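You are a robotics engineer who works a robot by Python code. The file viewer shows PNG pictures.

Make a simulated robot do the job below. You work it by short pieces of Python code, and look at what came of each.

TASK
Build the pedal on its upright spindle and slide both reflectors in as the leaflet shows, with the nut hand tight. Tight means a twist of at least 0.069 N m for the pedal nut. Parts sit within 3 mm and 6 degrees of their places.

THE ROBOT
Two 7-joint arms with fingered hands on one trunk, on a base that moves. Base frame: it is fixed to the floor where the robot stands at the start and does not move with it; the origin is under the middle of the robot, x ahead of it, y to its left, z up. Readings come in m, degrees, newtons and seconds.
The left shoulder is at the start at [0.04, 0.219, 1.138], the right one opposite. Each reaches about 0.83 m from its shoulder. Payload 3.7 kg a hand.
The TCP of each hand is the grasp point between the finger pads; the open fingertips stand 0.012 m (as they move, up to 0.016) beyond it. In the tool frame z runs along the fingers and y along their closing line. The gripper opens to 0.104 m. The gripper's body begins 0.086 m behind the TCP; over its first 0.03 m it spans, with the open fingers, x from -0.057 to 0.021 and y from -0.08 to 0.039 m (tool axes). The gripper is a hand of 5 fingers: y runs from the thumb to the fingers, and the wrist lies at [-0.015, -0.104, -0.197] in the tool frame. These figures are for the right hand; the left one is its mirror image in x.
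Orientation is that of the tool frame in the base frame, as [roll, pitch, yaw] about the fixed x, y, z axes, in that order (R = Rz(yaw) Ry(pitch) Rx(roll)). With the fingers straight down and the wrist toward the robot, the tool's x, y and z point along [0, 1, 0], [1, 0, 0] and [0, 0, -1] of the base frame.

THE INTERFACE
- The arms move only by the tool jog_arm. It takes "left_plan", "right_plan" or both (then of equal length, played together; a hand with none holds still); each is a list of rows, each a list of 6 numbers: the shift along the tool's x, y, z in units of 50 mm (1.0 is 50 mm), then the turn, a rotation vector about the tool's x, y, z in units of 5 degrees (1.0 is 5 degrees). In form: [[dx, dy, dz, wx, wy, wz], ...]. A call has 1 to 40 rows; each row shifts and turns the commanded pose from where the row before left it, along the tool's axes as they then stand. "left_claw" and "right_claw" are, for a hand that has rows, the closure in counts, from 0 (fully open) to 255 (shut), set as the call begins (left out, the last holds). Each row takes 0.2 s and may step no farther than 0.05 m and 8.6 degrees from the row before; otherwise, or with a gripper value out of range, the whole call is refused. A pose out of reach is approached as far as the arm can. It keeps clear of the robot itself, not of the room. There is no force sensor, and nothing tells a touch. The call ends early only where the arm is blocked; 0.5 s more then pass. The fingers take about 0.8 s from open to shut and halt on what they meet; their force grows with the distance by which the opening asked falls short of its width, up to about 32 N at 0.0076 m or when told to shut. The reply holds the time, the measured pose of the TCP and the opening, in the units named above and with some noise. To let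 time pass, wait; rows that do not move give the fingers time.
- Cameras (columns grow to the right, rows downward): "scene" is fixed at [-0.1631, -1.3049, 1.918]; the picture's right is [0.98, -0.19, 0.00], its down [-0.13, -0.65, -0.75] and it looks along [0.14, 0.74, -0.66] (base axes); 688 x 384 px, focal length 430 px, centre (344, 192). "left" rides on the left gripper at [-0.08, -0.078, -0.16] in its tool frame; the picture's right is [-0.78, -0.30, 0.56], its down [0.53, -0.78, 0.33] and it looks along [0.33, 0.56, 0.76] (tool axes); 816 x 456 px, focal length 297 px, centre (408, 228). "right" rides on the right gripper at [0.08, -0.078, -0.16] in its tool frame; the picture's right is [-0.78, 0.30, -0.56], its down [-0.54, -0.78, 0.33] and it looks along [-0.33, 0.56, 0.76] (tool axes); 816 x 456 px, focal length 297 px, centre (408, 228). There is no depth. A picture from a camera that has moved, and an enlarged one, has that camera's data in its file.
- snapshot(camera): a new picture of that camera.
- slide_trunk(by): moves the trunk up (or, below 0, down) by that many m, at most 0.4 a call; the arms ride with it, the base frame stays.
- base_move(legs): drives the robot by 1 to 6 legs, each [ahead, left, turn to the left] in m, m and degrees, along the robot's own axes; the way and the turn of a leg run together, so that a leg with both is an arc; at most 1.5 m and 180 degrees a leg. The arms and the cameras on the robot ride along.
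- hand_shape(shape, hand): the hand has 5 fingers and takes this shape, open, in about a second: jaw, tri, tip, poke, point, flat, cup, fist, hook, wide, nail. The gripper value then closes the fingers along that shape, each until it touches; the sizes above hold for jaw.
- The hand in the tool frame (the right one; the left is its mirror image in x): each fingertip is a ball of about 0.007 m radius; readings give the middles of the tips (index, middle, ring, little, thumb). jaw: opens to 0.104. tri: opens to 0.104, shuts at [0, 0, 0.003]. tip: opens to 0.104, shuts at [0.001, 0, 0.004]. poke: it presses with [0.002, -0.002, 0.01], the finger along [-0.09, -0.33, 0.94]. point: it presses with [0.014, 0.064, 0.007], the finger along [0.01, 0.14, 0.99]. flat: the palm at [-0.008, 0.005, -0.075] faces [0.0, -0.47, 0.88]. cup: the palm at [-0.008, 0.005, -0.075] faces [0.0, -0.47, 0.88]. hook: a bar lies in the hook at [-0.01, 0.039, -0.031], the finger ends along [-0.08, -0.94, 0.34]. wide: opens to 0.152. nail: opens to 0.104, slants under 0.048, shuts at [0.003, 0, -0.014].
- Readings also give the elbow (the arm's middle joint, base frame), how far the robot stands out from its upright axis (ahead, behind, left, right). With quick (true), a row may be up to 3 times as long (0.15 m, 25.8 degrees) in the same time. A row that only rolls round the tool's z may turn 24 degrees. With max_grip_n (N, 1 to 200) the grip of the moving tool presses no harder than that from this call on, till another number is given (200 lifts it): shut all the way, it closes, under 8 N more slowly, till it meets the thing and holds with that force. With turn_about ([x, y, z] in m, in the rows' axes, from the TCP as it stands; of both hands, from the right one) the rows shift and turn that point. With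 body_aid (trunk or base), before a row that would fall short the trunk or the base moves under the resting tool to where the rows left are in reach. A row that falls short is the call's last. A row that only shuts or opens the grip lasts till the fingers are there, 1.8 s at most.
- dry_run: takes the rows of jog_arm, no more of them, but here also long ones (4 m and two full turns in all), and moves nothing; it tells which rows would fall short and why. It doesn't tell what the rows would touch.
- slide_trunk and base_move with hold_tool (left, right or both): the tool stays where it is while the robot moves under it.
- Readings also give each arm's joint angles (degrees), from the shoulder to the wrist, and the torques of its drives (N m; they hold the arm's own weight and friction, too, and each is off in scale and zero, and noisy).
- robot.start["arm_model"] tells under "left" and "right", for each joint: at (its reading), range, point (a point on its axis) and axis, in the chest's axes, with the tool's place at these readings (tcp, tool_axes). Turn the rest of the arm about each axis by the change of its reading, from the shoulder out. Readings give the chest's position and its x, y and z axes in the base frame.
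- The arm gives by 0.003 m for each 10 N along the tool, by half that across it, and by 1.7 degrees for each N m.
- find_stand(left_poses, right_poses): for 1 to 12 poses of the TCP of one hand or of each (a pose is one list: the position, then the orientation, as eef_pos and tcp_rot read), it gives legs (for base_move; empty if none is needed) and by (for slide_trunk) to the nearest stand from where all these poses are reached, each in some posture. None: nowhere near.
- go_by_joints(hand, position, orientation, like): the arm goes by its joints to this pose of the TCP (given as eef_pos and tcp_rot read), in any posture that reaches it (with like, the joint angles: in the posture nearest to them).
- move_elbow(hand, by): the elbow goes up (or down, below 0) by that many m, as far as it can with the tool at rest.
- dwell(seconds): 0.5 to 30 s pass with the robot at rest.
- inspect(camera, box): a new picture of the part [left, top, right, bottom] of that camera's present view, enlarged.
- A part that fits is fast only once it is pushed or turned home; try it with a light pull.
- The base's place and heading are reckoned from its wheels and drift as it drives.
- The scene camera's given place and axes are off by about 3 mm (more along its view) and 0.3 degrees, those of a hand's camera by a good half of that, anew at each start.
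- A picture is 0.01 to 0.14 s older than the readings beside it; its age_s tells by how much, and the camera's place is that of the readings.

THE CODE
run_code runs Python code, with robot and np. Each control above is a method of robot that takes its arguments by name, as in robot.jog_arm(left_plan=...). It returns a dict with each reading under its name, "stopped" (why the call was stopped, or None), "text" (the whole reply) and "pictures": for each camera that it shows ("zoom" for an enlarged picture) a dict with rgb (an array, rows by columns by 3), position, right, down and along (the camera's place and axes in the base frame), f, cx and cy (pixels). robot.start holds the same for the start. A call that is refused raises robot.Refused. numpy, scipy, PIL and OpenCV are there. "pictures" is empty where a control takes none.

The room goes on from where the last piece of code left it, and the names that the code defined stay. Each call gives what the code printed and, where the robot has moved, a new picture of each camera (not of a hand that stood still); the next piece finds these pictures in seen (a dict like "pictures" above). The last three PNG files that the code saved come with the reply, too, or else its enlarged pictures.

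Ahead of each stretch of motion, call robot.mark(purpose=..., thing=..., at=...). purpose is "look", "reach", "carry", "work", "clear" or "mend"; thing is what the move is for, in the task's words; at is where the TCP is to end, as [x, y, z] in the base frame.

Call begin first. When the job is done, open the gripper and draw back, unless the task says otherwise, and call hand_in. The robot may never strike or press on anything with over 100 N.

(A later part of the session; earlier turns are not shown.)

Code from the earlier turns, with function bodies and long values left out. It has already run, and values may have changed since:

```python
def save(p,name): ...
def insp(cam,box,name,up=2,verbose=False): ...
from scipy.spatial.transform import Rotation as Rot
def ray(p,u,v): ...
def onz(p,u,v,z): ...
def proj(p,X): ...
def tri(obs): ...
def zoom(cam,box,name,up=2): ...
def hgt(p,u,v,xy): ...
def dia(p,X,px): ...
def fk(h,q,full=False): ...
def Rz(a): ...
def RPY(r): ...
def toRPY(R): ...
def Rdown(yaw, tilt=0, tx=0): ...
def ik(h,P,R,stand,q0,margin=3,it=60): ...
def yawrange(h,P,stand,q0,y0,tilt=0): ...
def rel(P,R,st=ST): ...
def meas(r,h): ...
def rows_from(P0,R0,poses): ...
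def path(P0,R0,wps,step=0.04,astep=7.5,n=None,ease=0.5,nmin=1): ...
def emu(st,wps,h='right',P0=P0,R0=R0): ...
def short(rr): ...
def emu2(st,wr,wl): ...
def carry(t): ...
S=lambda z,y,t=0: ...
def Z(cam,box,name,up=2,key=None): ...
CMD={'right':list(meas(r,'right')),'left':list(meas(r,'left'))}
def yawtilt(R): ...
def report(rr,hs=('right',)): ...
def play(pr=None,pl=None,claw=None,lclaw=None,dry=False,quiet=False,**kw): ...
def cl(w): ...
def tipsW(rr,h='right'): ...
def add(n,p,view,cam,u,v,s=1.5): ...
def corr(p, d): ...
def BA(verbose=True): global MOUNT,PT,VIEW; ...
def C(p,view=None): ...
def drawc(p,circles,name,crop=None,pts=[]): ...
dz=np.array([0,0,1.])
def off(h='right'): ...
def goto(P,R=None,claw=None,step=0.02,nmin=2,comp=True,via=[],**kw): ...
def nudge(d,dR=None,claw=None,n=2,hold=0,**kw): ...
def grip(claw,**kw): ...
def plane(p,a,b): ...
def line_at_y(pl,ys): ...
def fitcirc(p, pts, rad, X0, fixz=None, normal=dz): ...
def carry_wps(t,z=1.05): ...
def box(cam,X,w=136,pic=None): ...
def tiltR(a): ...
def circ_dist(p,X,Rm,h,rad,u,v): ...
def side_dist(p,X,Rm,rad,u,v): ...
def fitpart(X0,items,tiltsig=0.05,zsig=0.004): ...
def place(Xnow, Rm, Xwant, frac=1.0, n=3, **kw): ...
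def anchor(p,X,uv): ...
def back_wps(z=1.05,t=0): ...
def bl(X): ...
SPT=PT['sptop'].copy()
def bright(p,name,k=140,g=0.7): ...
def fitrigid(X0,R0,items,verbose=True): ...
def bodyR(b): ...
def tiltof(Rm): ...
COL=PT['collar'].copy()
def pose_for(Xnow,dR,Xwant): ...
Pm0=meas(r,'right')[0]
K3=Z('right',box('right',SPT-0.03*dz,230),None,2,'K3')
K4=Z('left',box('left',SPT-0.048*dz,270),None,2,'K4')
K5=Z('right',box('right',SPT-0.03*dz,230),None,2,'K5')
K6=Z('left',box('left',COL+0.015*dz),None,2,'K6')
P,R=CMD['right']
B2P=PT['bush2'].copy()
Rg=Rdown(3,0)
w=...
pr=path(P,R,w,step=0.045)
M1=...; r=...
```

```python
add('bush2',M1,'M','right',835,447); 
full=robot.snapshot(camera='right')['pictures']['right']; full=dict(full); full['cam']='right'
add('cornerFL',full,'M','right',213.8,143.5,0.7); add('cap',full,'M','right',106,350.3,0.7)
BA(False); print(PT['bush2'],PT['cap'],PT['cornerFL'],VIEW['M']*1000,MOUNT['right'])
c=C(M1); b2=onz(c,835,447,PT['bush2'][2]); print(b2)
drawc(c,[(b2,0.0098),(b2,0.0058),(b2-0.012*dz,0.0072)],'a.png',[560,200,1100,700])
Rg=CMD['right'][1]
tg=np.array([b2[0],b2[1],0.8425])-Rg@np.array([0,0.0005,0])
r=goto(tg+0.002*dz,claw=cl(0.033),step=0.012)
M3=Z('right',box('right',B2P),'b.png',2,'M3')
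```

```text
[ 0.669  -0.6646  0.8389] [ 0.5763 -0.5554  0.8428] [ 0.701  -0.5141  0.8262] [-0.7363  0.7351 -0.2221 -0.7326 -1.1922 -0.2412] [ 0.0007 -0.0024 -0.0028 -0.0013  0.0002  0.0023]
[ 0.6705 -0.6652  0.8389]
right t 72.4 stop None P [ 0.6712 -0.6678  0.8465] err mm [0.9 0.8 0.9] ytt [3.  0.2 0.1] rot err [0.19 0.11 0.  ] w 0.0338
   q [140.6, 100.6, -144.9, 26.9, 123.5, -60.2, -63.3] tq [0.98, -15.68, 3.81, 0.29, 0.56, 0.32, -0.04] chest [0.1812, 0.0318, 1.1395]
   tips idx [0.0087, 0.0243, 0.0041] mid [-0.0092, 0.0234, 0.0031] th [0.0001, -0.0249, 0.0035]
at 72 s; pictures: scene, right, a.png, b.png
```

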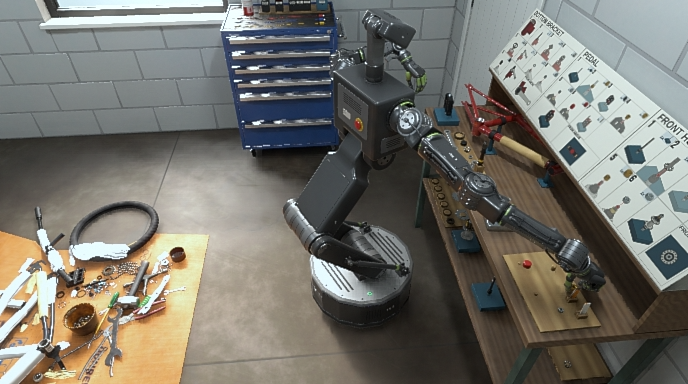

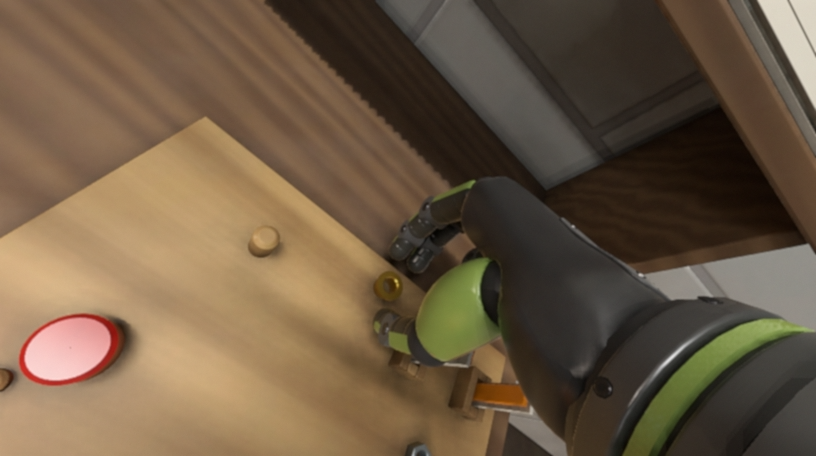

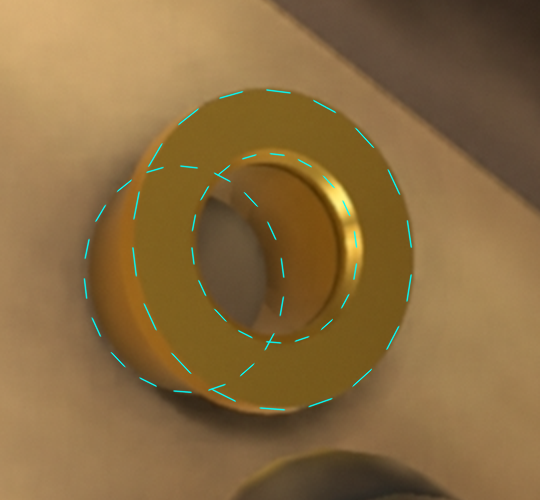

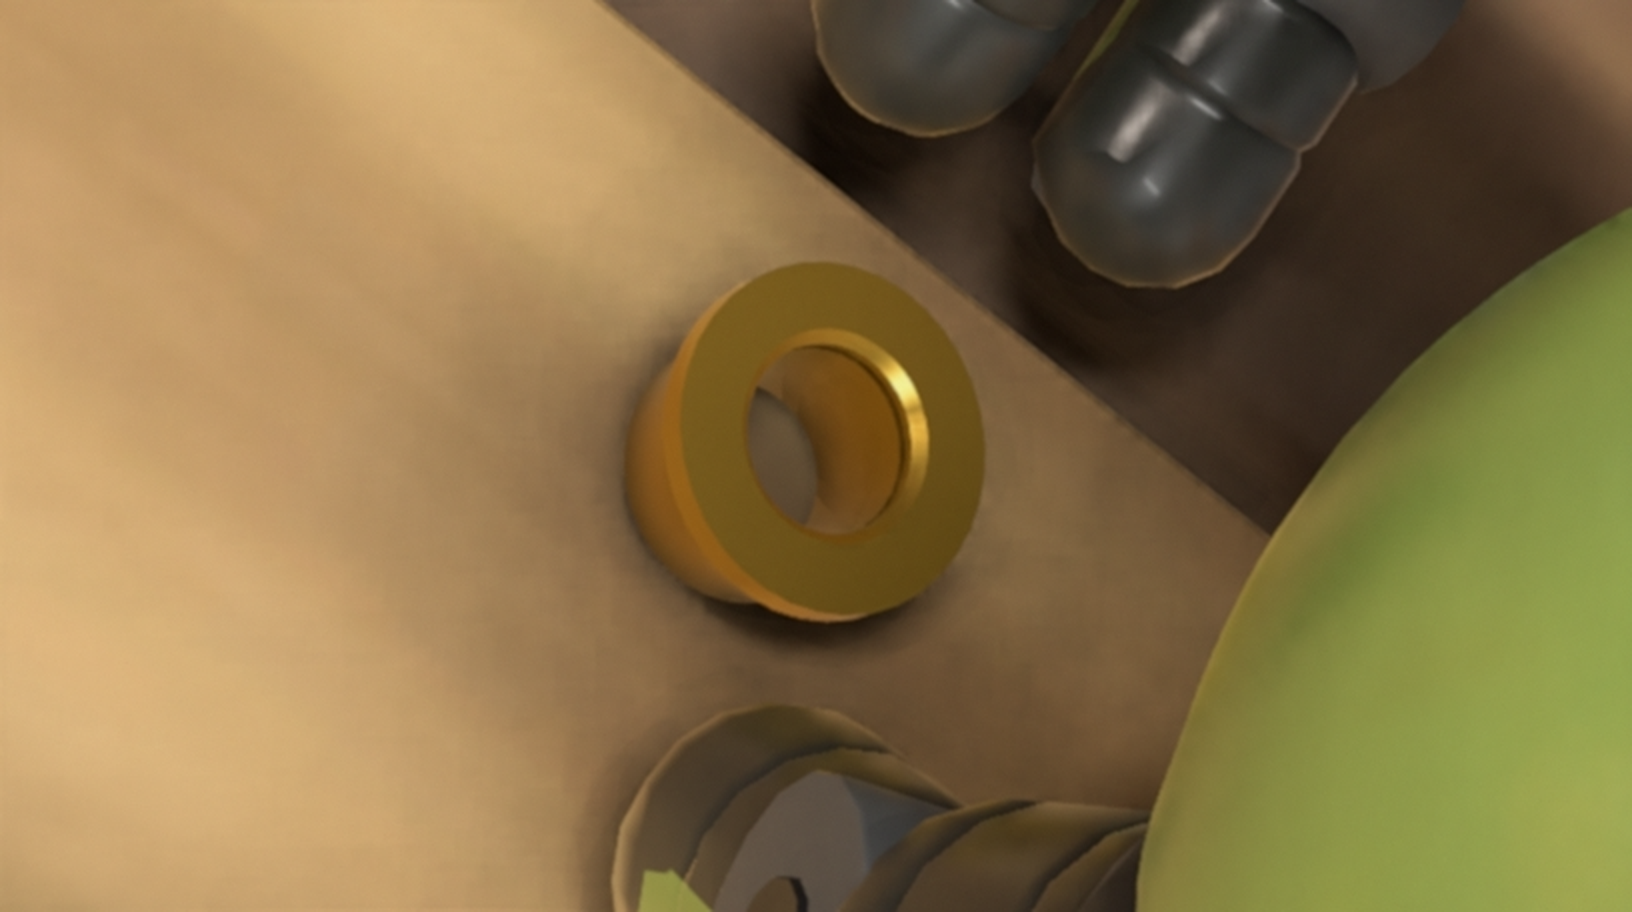

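```python
P,R=meas(r,'right'); c=C(M3); b2=onz(c,835,437,PT['bush2'][2]); e=R.T@(b2-P); print(b2,'in tool',e*1000)
d=R@(e-np.array([0,0.0,0.0032])); print(d*1000)
if play([(CMD['right'][0]+d,CMD['right'][1])],dry=True):
    r=nudge(d,n=2)
    M4=Z('right',box('right',B2P),'a.png',2,'M4')
```

```text
[ 0.6709 -0.6653  0.8389] in tool [ 2.4431 -0.1485  7.6463]
[-0.2847  2.4471 -4.4375]
dry: every row is in reach
right t 73.1 stop None P [ 0.6704 -0.6663  0.8415] err mm [ 0.4 -0.1  0.3] ytt [3.  0.1 0.2] rot err [0.09 0.2  0.  ] w 0.0338
   q [138.8, 101.6, -143.1, 28.9, 122.7, -59.2, -62.5] tq [0.94, -14.72, 3.94, 0.16, 0.53, 0.34, -0.03] chest [0.1809, 0.0318, 1.1395]
   tips idx [0.0087, 0.0243, 0.0041] mid [-0.0092, 0.0234, 0.0031] th [0.0001, -0.0249, 0.0035]
at 73 s; pictures: scene, right, a.png
```

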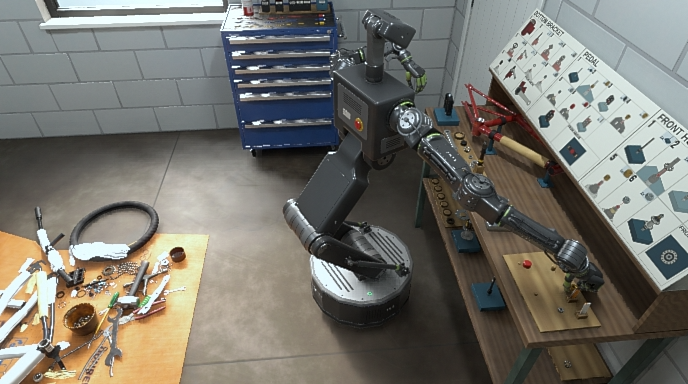

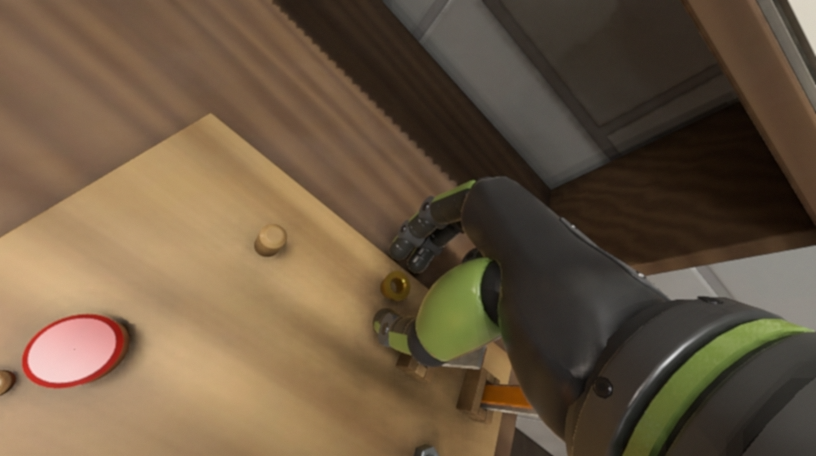

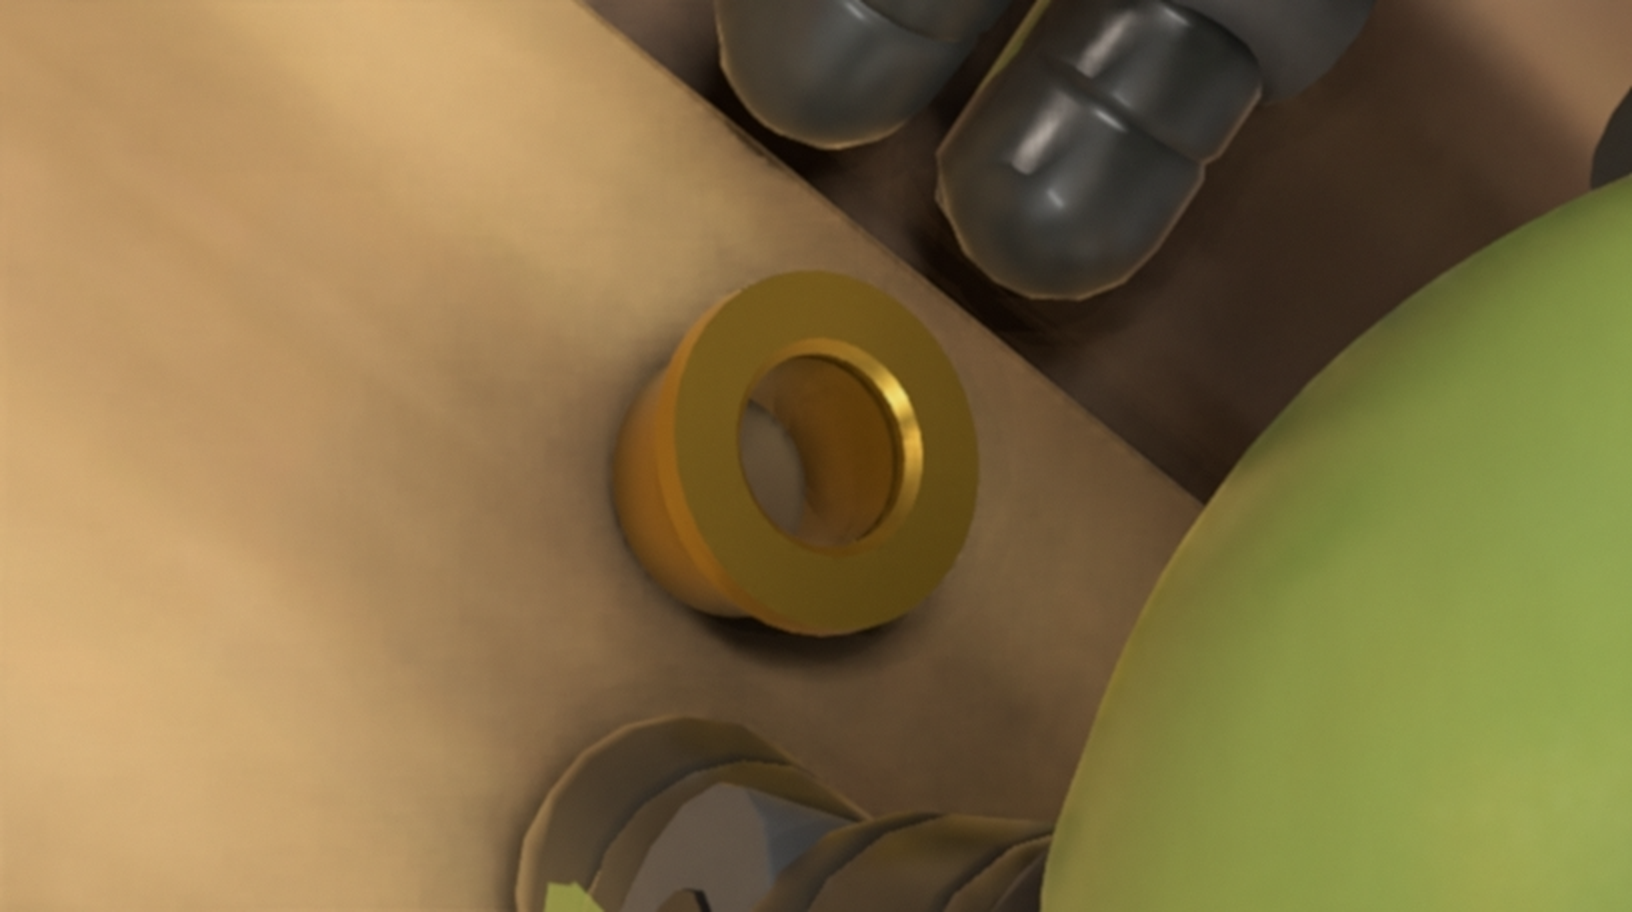

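```python
P,R=meas(r,'right'); c=C(M4); b2=onz(c,828,450,PT['bush2'][2]); print('in tool',R.T@(b2-P)*1000)
r=grip(255,max_grip_n=8)
M5=Z('right',box('right',B2P),'a.png',2,'M5')
robot.mark(purpose='carry',thing='upper bush',at=[0.643,0.335,0.953])
P,R=CMD['right']
r=play([(P+dz*z,R) for z in (0.002,0.006,0.012,0.02,0.028)])
M6=Z('right',box('right',B2P+0.028*dz),'b.png',2,'M6')
```

```text
in tool [ 1.2026 -0.4416  2.6412]
right t 74.8 stop None P [ 0.67   -0.6663  0.8412] err mm [-0.  -0.1  0. ] ytt [3.  0.1 0.2] rot err [0.09 0.2  0.  ] w 0.0186
   q [138.8, 101.6, -143.1, 28.8, 122.8, -59.2, -62.5] tq [1.13, -14.74, 3.7, 0.36, 0.55, 0.4, -0.02] chest [0.181, 0.0318, 1.1395]
   tips idx [0.0096, 0.0144, 0.0031] mid [-0.0091, 0.0137, 0.002] th [-0.0006, -0.0103, 0.0004]
right t 76.3 stop None P [ 0.669  -0.6659  0.8699] err mm [-1.   0.3  0.7] ytt [3.1 0.1 0.2] rot err [0.09 0.21 0.1 ] w 0.0125
   q [128.6, 101.5, -128.0, 31.9, 117.2, -61.7, -58.7] tq [1.78, -11.87, 3.79, 0.52, 0.64, 0.46, -0.03] chest [0.181, 0.0319, 1.1395]
   tips idx [0.0077, 0.0139, 0.0044] mid [-0.0085, 0.0136, 0.0036] th [-0.0006, -0.0103, 0.002]
at 76 s; pictures: scene, right, a.png, b.png
```

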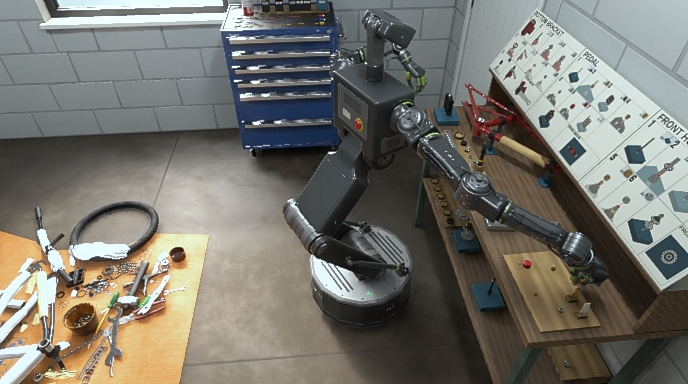

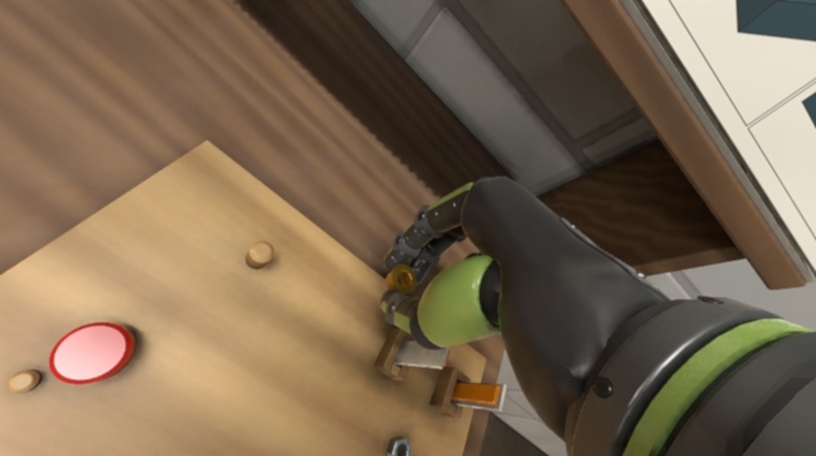

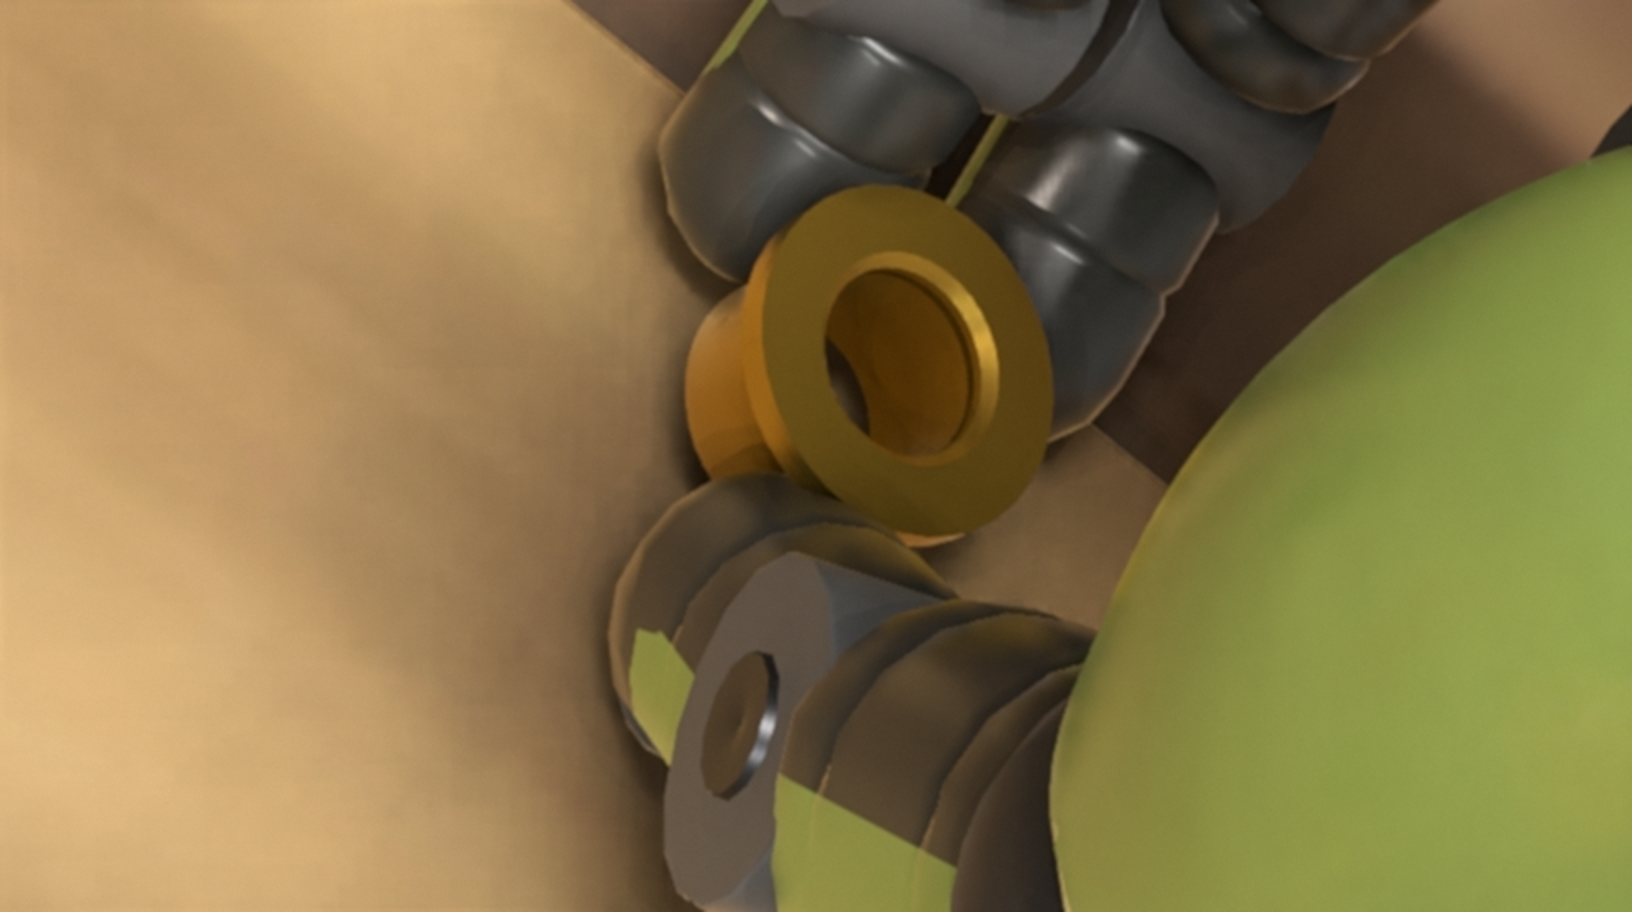

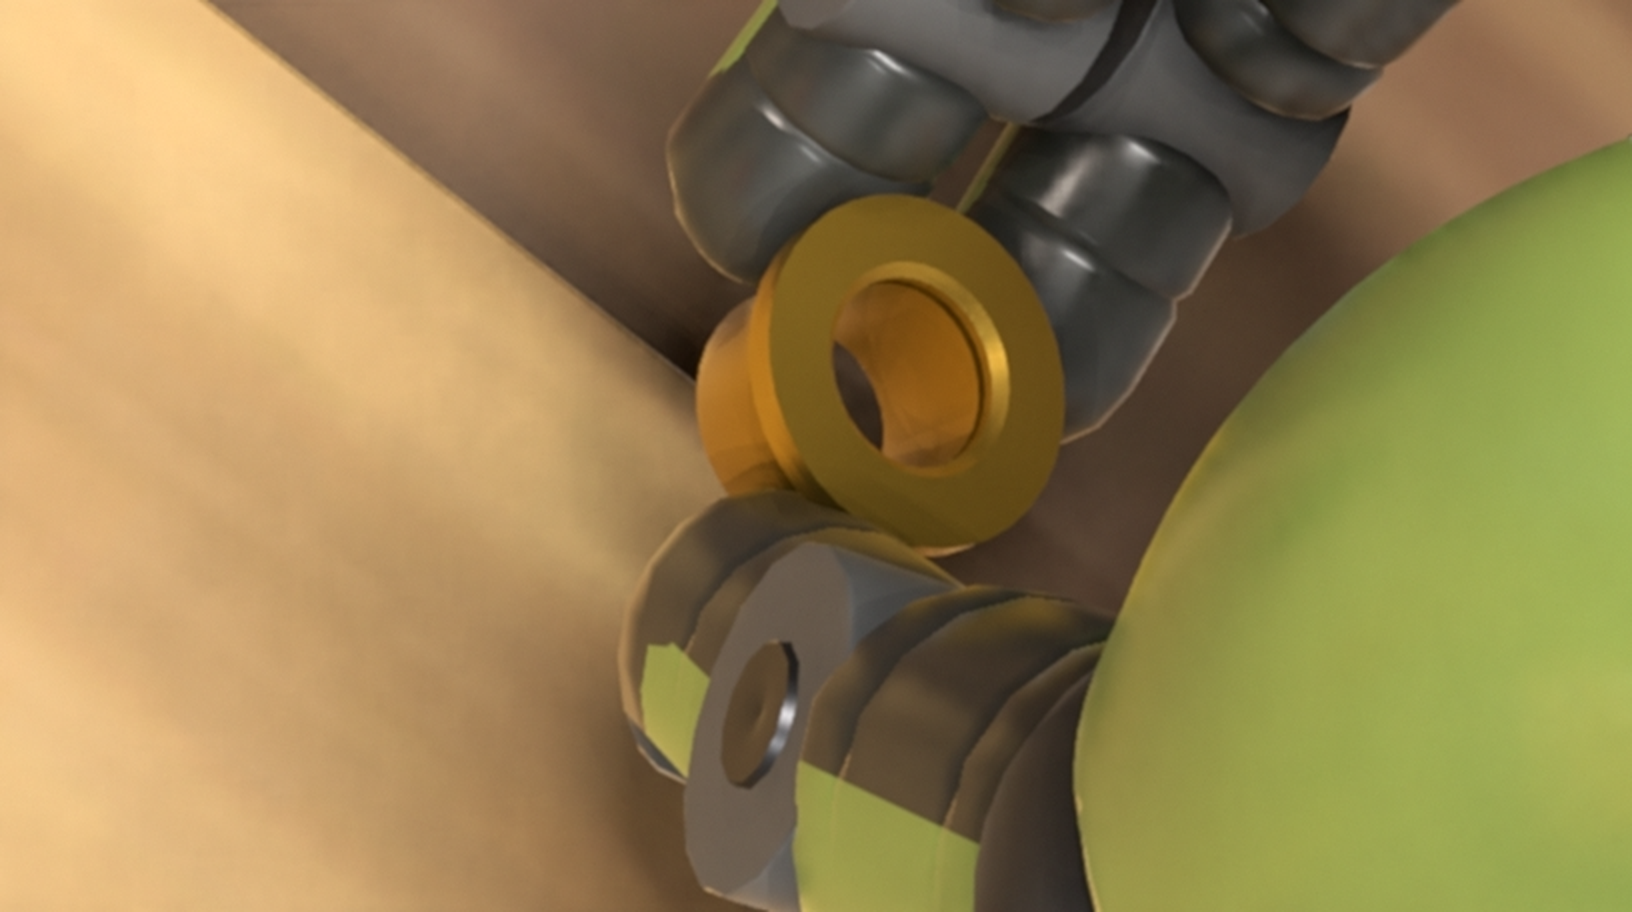

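```python
P,R=meas(r,'right'); c=C(M6)
pts_fl=[(771,320),(788,255),(835,209),(893,196),(960,213),(1020,265),(1056,335),(1064,400),(1048,480),(1005,530),(950,547),(800,450)]
pts_ch=[(905,261),(960,278),(1000,330),(1009,380),(990,440),(945,474)]
pts_bb=[(697,395),(706,345),(730,312),(706,455),(728,492)]
X,Rm,tl=fitpart(P-0.012*dz,[(c,'c',0.012,0.0099,pts_fl),(c,'c',0.012,0.0059,pts_ch),(c,'c',0.001,0.0072,pts_bb)],tiltsig=0.5)
print('bottom in tool',R.T@(X-P)*1000,'top',R.T@(X+0.012*Rm[:,2]-P)*1000,'tilt',tl,'axis tool',R.T@Rm[:,2])
drawc(c,[(X+0.012*Rm[:,2],0.0099,Rm),(X+0.012*Rm[:,2],0.0059,Rm),(X+0.001*Rm[:,2],0.0072,Rm),(X+0.01*Rm[:,2],0.0099,Rm)],'a.png',[600,100,1200,650])
c4=C(M4); P4=np.array([0.6704,-0.6663,0.8415])
X4,Rm4,tl4=fitpart(P4-0.012*dz,[(c4,'c',0.012,0.0099,[(676,420),(695,335),(750,283),(812,271),(880,290),(940,350),(978,460),(960,555),(905,615),(830,634),(760,605),(705,540)]),(c4,'c',0.001,0.0072,[(615,480),(628,415),(655,380),(632,550),(675,597)])],tiltsig=0.5); print('check on board',X4,tl4)
```

```text
fit res [ 0.   0.8 -3.6 -6.  -2.4  0.9  2.2 -0.1  0.1 -1.1 -2.6  0.  -0.4  4.   4.9  1.9 -3.6 -0.3  1.1  2.   0.7  3.1  1.5]
bottom in tool [0.2926 4.1326 8.492 ] top [-0.1399  5.0156 -3.4676] tilt [1.9252 4.5316] axis tool [-0.036   0.0736 -0.9966]
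fit res [-1.9  2.6  0.8 -1.2  0.7 -0.6  0.5 -0.4 -1.5  2.1  1.  -1.3 -1.5 -0.6  0.5  0.8  0.1]
check on board [ 0.6692 -0.6646  0.8278] [0.8897 1.6657]
at 76 s; pictures: a.png
```

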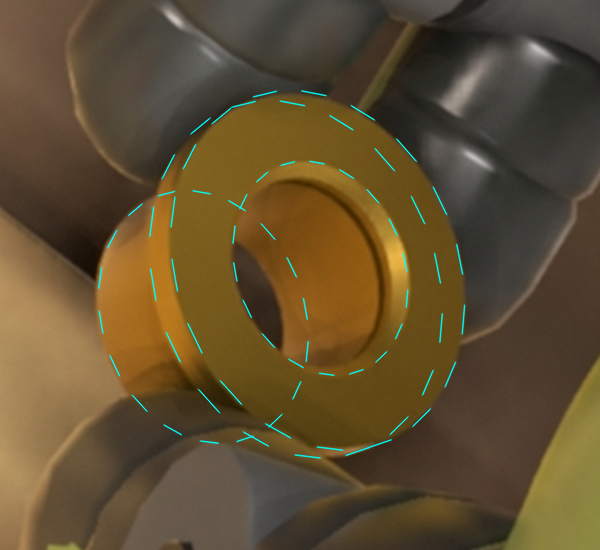

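```python
HB=R.T@(X-P)
Rs=Rdown(0)@Rot.from_euler('x',0).as_matrix()
ax_tool=np.array([-0.02,0.05,-0.9985]); Rs=tiltof(np.stack([dz,dz,Rs@ax_tool/np.linalg.norm(ax_tool)],1)).T@Rs; print(yawtilt(Rs))
hov=SPT+0.010*dz-Rs@HB
w=[((0.668,-0.645,0.925),Rdown(2)),((0.67,-0.52,0.98),Rdown(-2)),((0.685,-0.30,1.03),Rdown(-4)),((0.69,-0.10,1.045),Rdown(0)),((0.67,0.1,1.04),Rs),(hov+[0.003,-0.05,0.03],Rs),(hov,Rs)]
pr=path(*CMD['right'],w,step=0.042)
if play(pr+[(hov-0.025*dz,Rs)],dry=True):
    r=play(pr)
    N1=Z('right',box('right',SPT+0.008*dz),'a.png',2,'N1')
    N2=Z('left',box('left',SPT+0.005*dz),'b.png',2,'N2')
```

```text
[ 0.03 -1.15 -2.87]
dry: every row is in reach
right t 82.9 stop None P [0.6406 0.335  0.9742] err mm [ 1.9  0.3 -0.2] ytt [-0.05 -1.1  -2.7 ] rot err [ 0.05  0.17 -0.07] w 0.0114
   q [97.8, -11.6, -94.8, 66.9, 60.4, -94.3, 98.1] tq [15.3, 1.8, 5.34, -0.68, -0.82, -0.11, 0.0] chest [0.1827, 0.035, 1.1377]
   tips idx [0.0078, 0.013, 0.0036] mid [-0.0081, 0.011, 0.0036] th [0.0013, -0.0093, 0.0017]
at 83 s; pictures: scene, right, a.png, b.png
```

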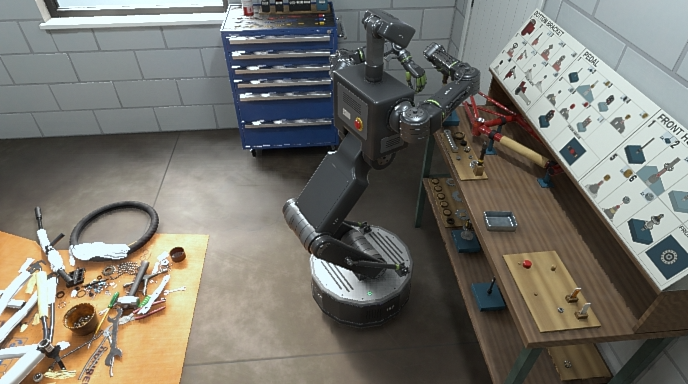

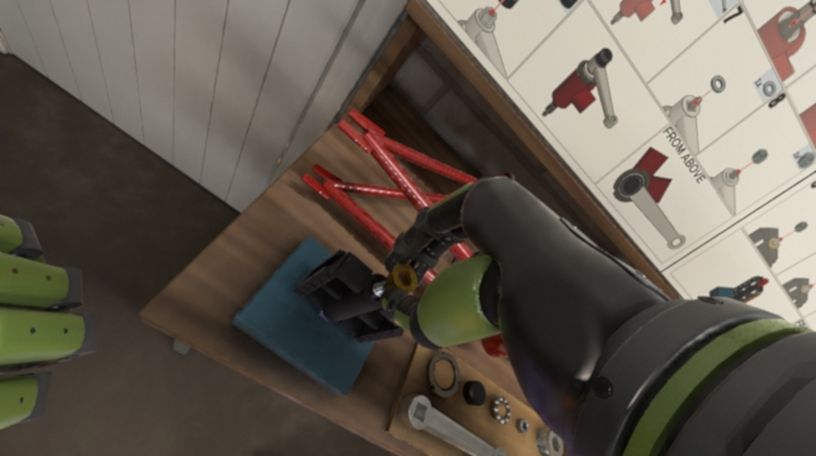

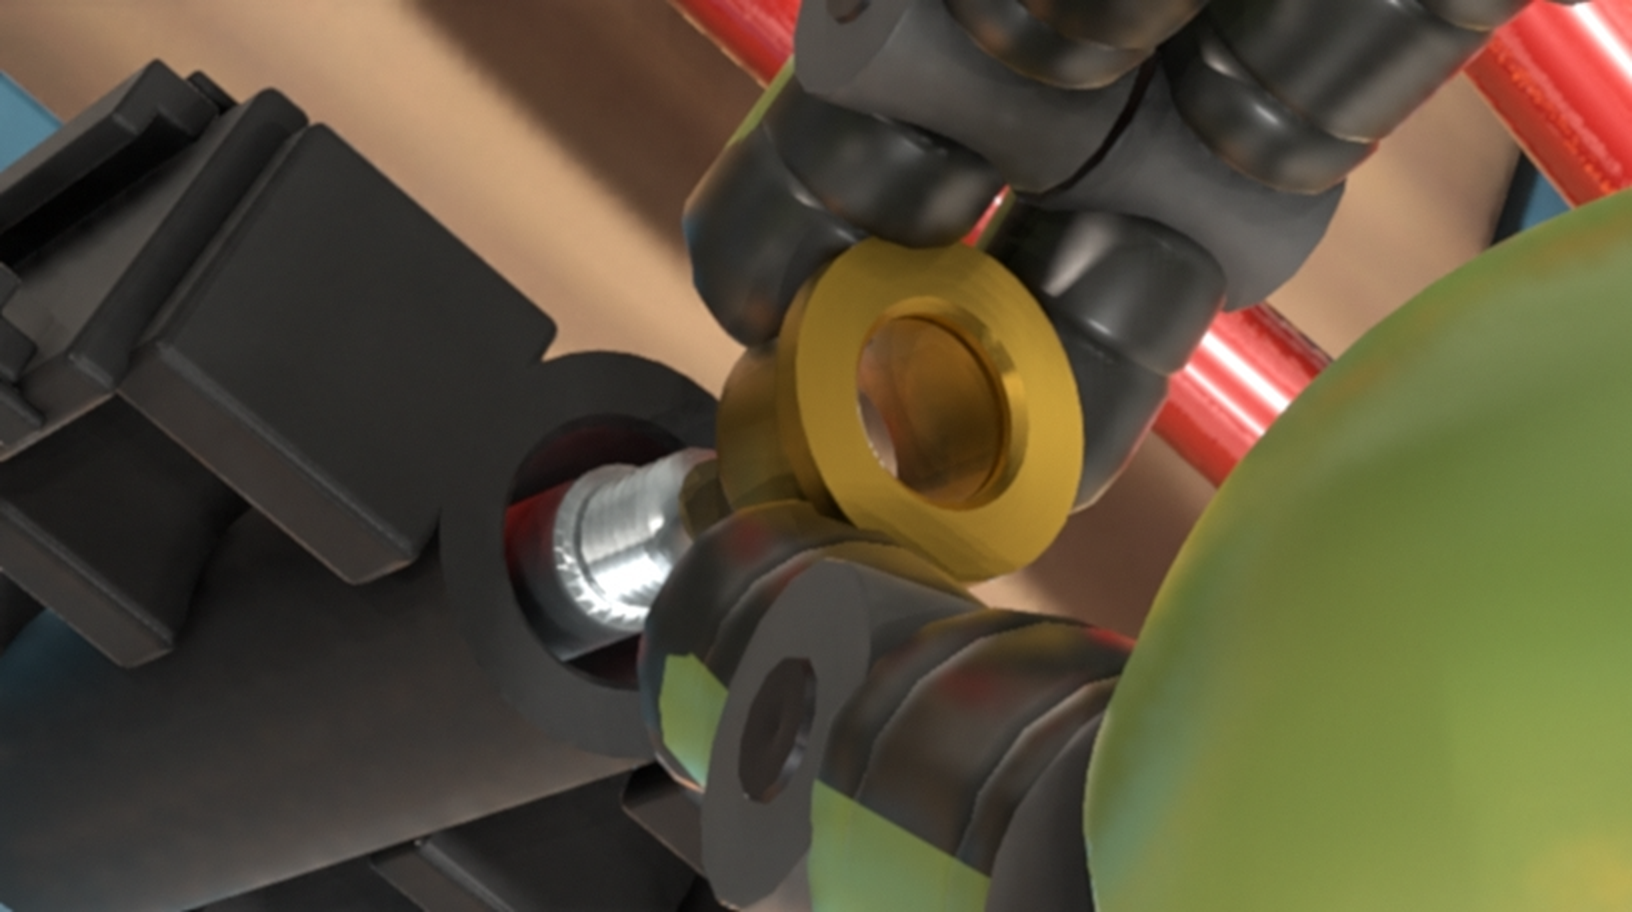

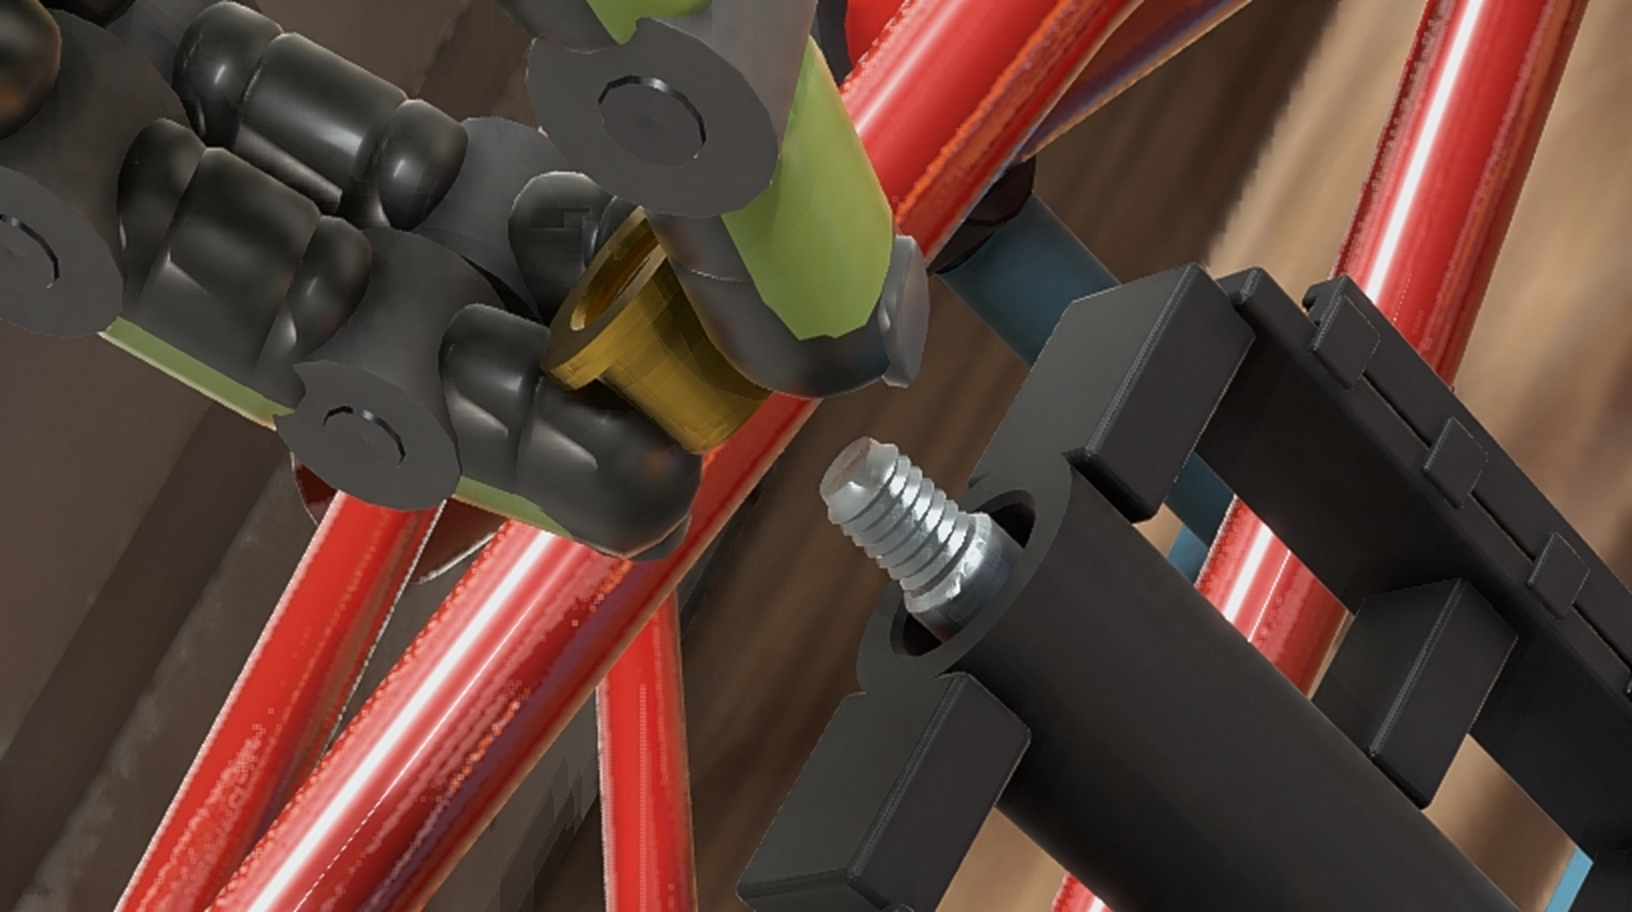

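```python
cR=anchor(C(N1),SPT,(722,503)); cL=anchor(C(N2),SPT,(846,466))
X,Rm,tl=fitpart(SPT+0.011*dz,[(cR,'c',0.012,0.0099,[(797,350),(812,290),(850,248),(1000,262),(1050,320),(1078,400),(1082,460),(1065,525),(1020,568),(975,581),(815,460),(850,515)]),
 (cR,'c',0.012,0.0059,[(925,297),(975,313),(1015,365),(1028,415),(1012,470),(965,510)]),(cR,'c',0.001,0.0071,[(716,440),(724,385),(748,348),(728,505)]),
 (cL,'c',0.012,0.0099,[(541,365),(552,328),(590,262),(635,212),(590,345),(640,288)]),(cL,'s',0.0073,[(620,393),(665,432)]),(cL,'c',0.0,0.0068,[(700,455),(728,438),(760,405)])],tiltsig=0.3)
print('bottom - tip',(X-SPT)*1000,'tilt',tl); ax=Rm[:,2]
BT=SPT-0.0127*dz
drawc(cL,[(X,0.0068,Rm),(X+0.012*ax,0.0099,Rm),(X+0.01*ax,0.0099,Rm),(SPT,0.003),(SPT-0.0115*dz,0.005),(BT,0.0124),(BT,0.0085)],'b.png',[480,150,1180,750])
drawc(cR,[(X+0.001*ax,0.0071,Rm),(X+0.012*ax,0.0099,Rm),(SPT,0.003),(SPT-0.0115*dz,0.005),(BT,0.0124),(BT,0.0085)],'a.png',[400,150,1180,800])
```

```text
anchor shift mm [-0.41 -0.49  0.03]
anchor shift mm [-0.43  0.29 -1.66]
fit res [-0.5  0.7 -1.9  1.8  3.1  1.4  2.4  4.1  0.4 -0.7 -0.1 -2.1  0.   3.2  2.8  2.9 -3.3  2.2  4.2  4.1  4.2  9.2 -2.9 -2.2  2.  -0.1  2.4 -0.2 -1.2 -2.4  0.3
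 -0.5 -1.1]
bottom - tip [ 0.8541 -0.0882  9.0153] tilt [2.0319 2.7254]
at 83 s; pictures: b.png, a.png
```

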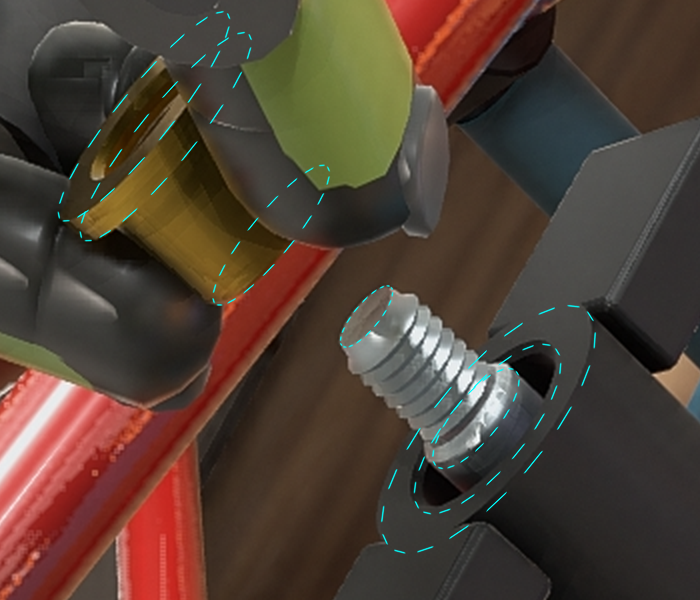

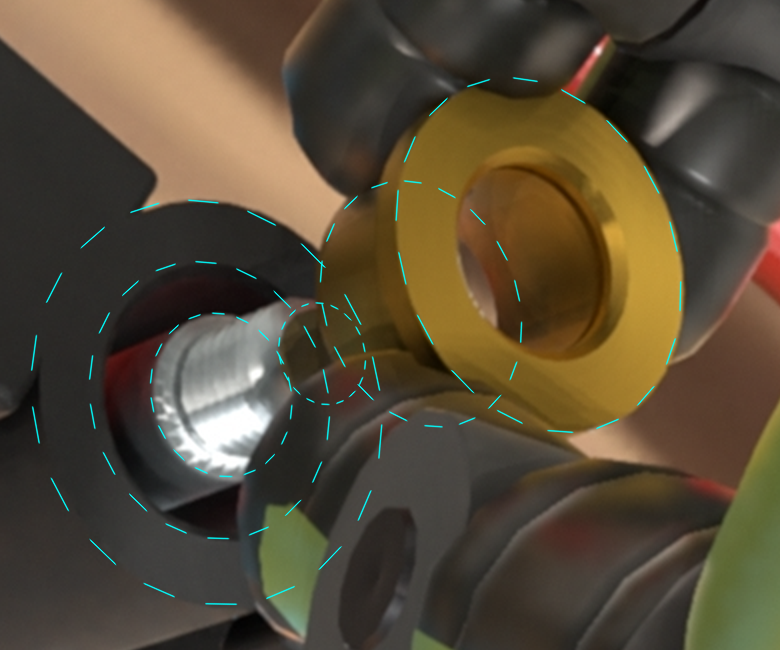

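```python
P1,R1=pose_for(X,Rot.from_rotvec(-0.85*Rot.from_matrix(Rm).as_rotvec()).as_matrix(),SPT+0.003*dz)
pr=path(*CMD['right'],[(P1,R1)],n=3)+[(P1-dz*z,R1) for z in (0.003,0.006,0.0085)]
r=play(pr)
N3=Z('right',box('right',SPT+0.0*dz),'a.png',2,'N3')
N4=Z('left',box('left',SPT+0.0*dz),'b.png',2,'N4')
```

```text
right t 84.5 stop None P [0.638  0.3355 0.9588] err mm [ 0.5  0.5 -0.9] ytt [-0.03 -3.12 -4.99] rot err [-0.23  0.19 -0.2 ] w 0.0117
   q [95.1, -13.3, -94.7, 66.4, 55.8, -96.5, 98.1] tq [15.39, 1.59, 5.16, -0.35, -0.87, -0.1, 0.01] chest [0.1817, 0.0372, 1.1363]
   tips idx [0.0078, 0.013, 0.0036] mid [-0.0093, 0.0115, 0.0027] th [0.0007, -0.0087, 0.0017]
at 85 s; pictures: scene, right, a.png, b.png
```

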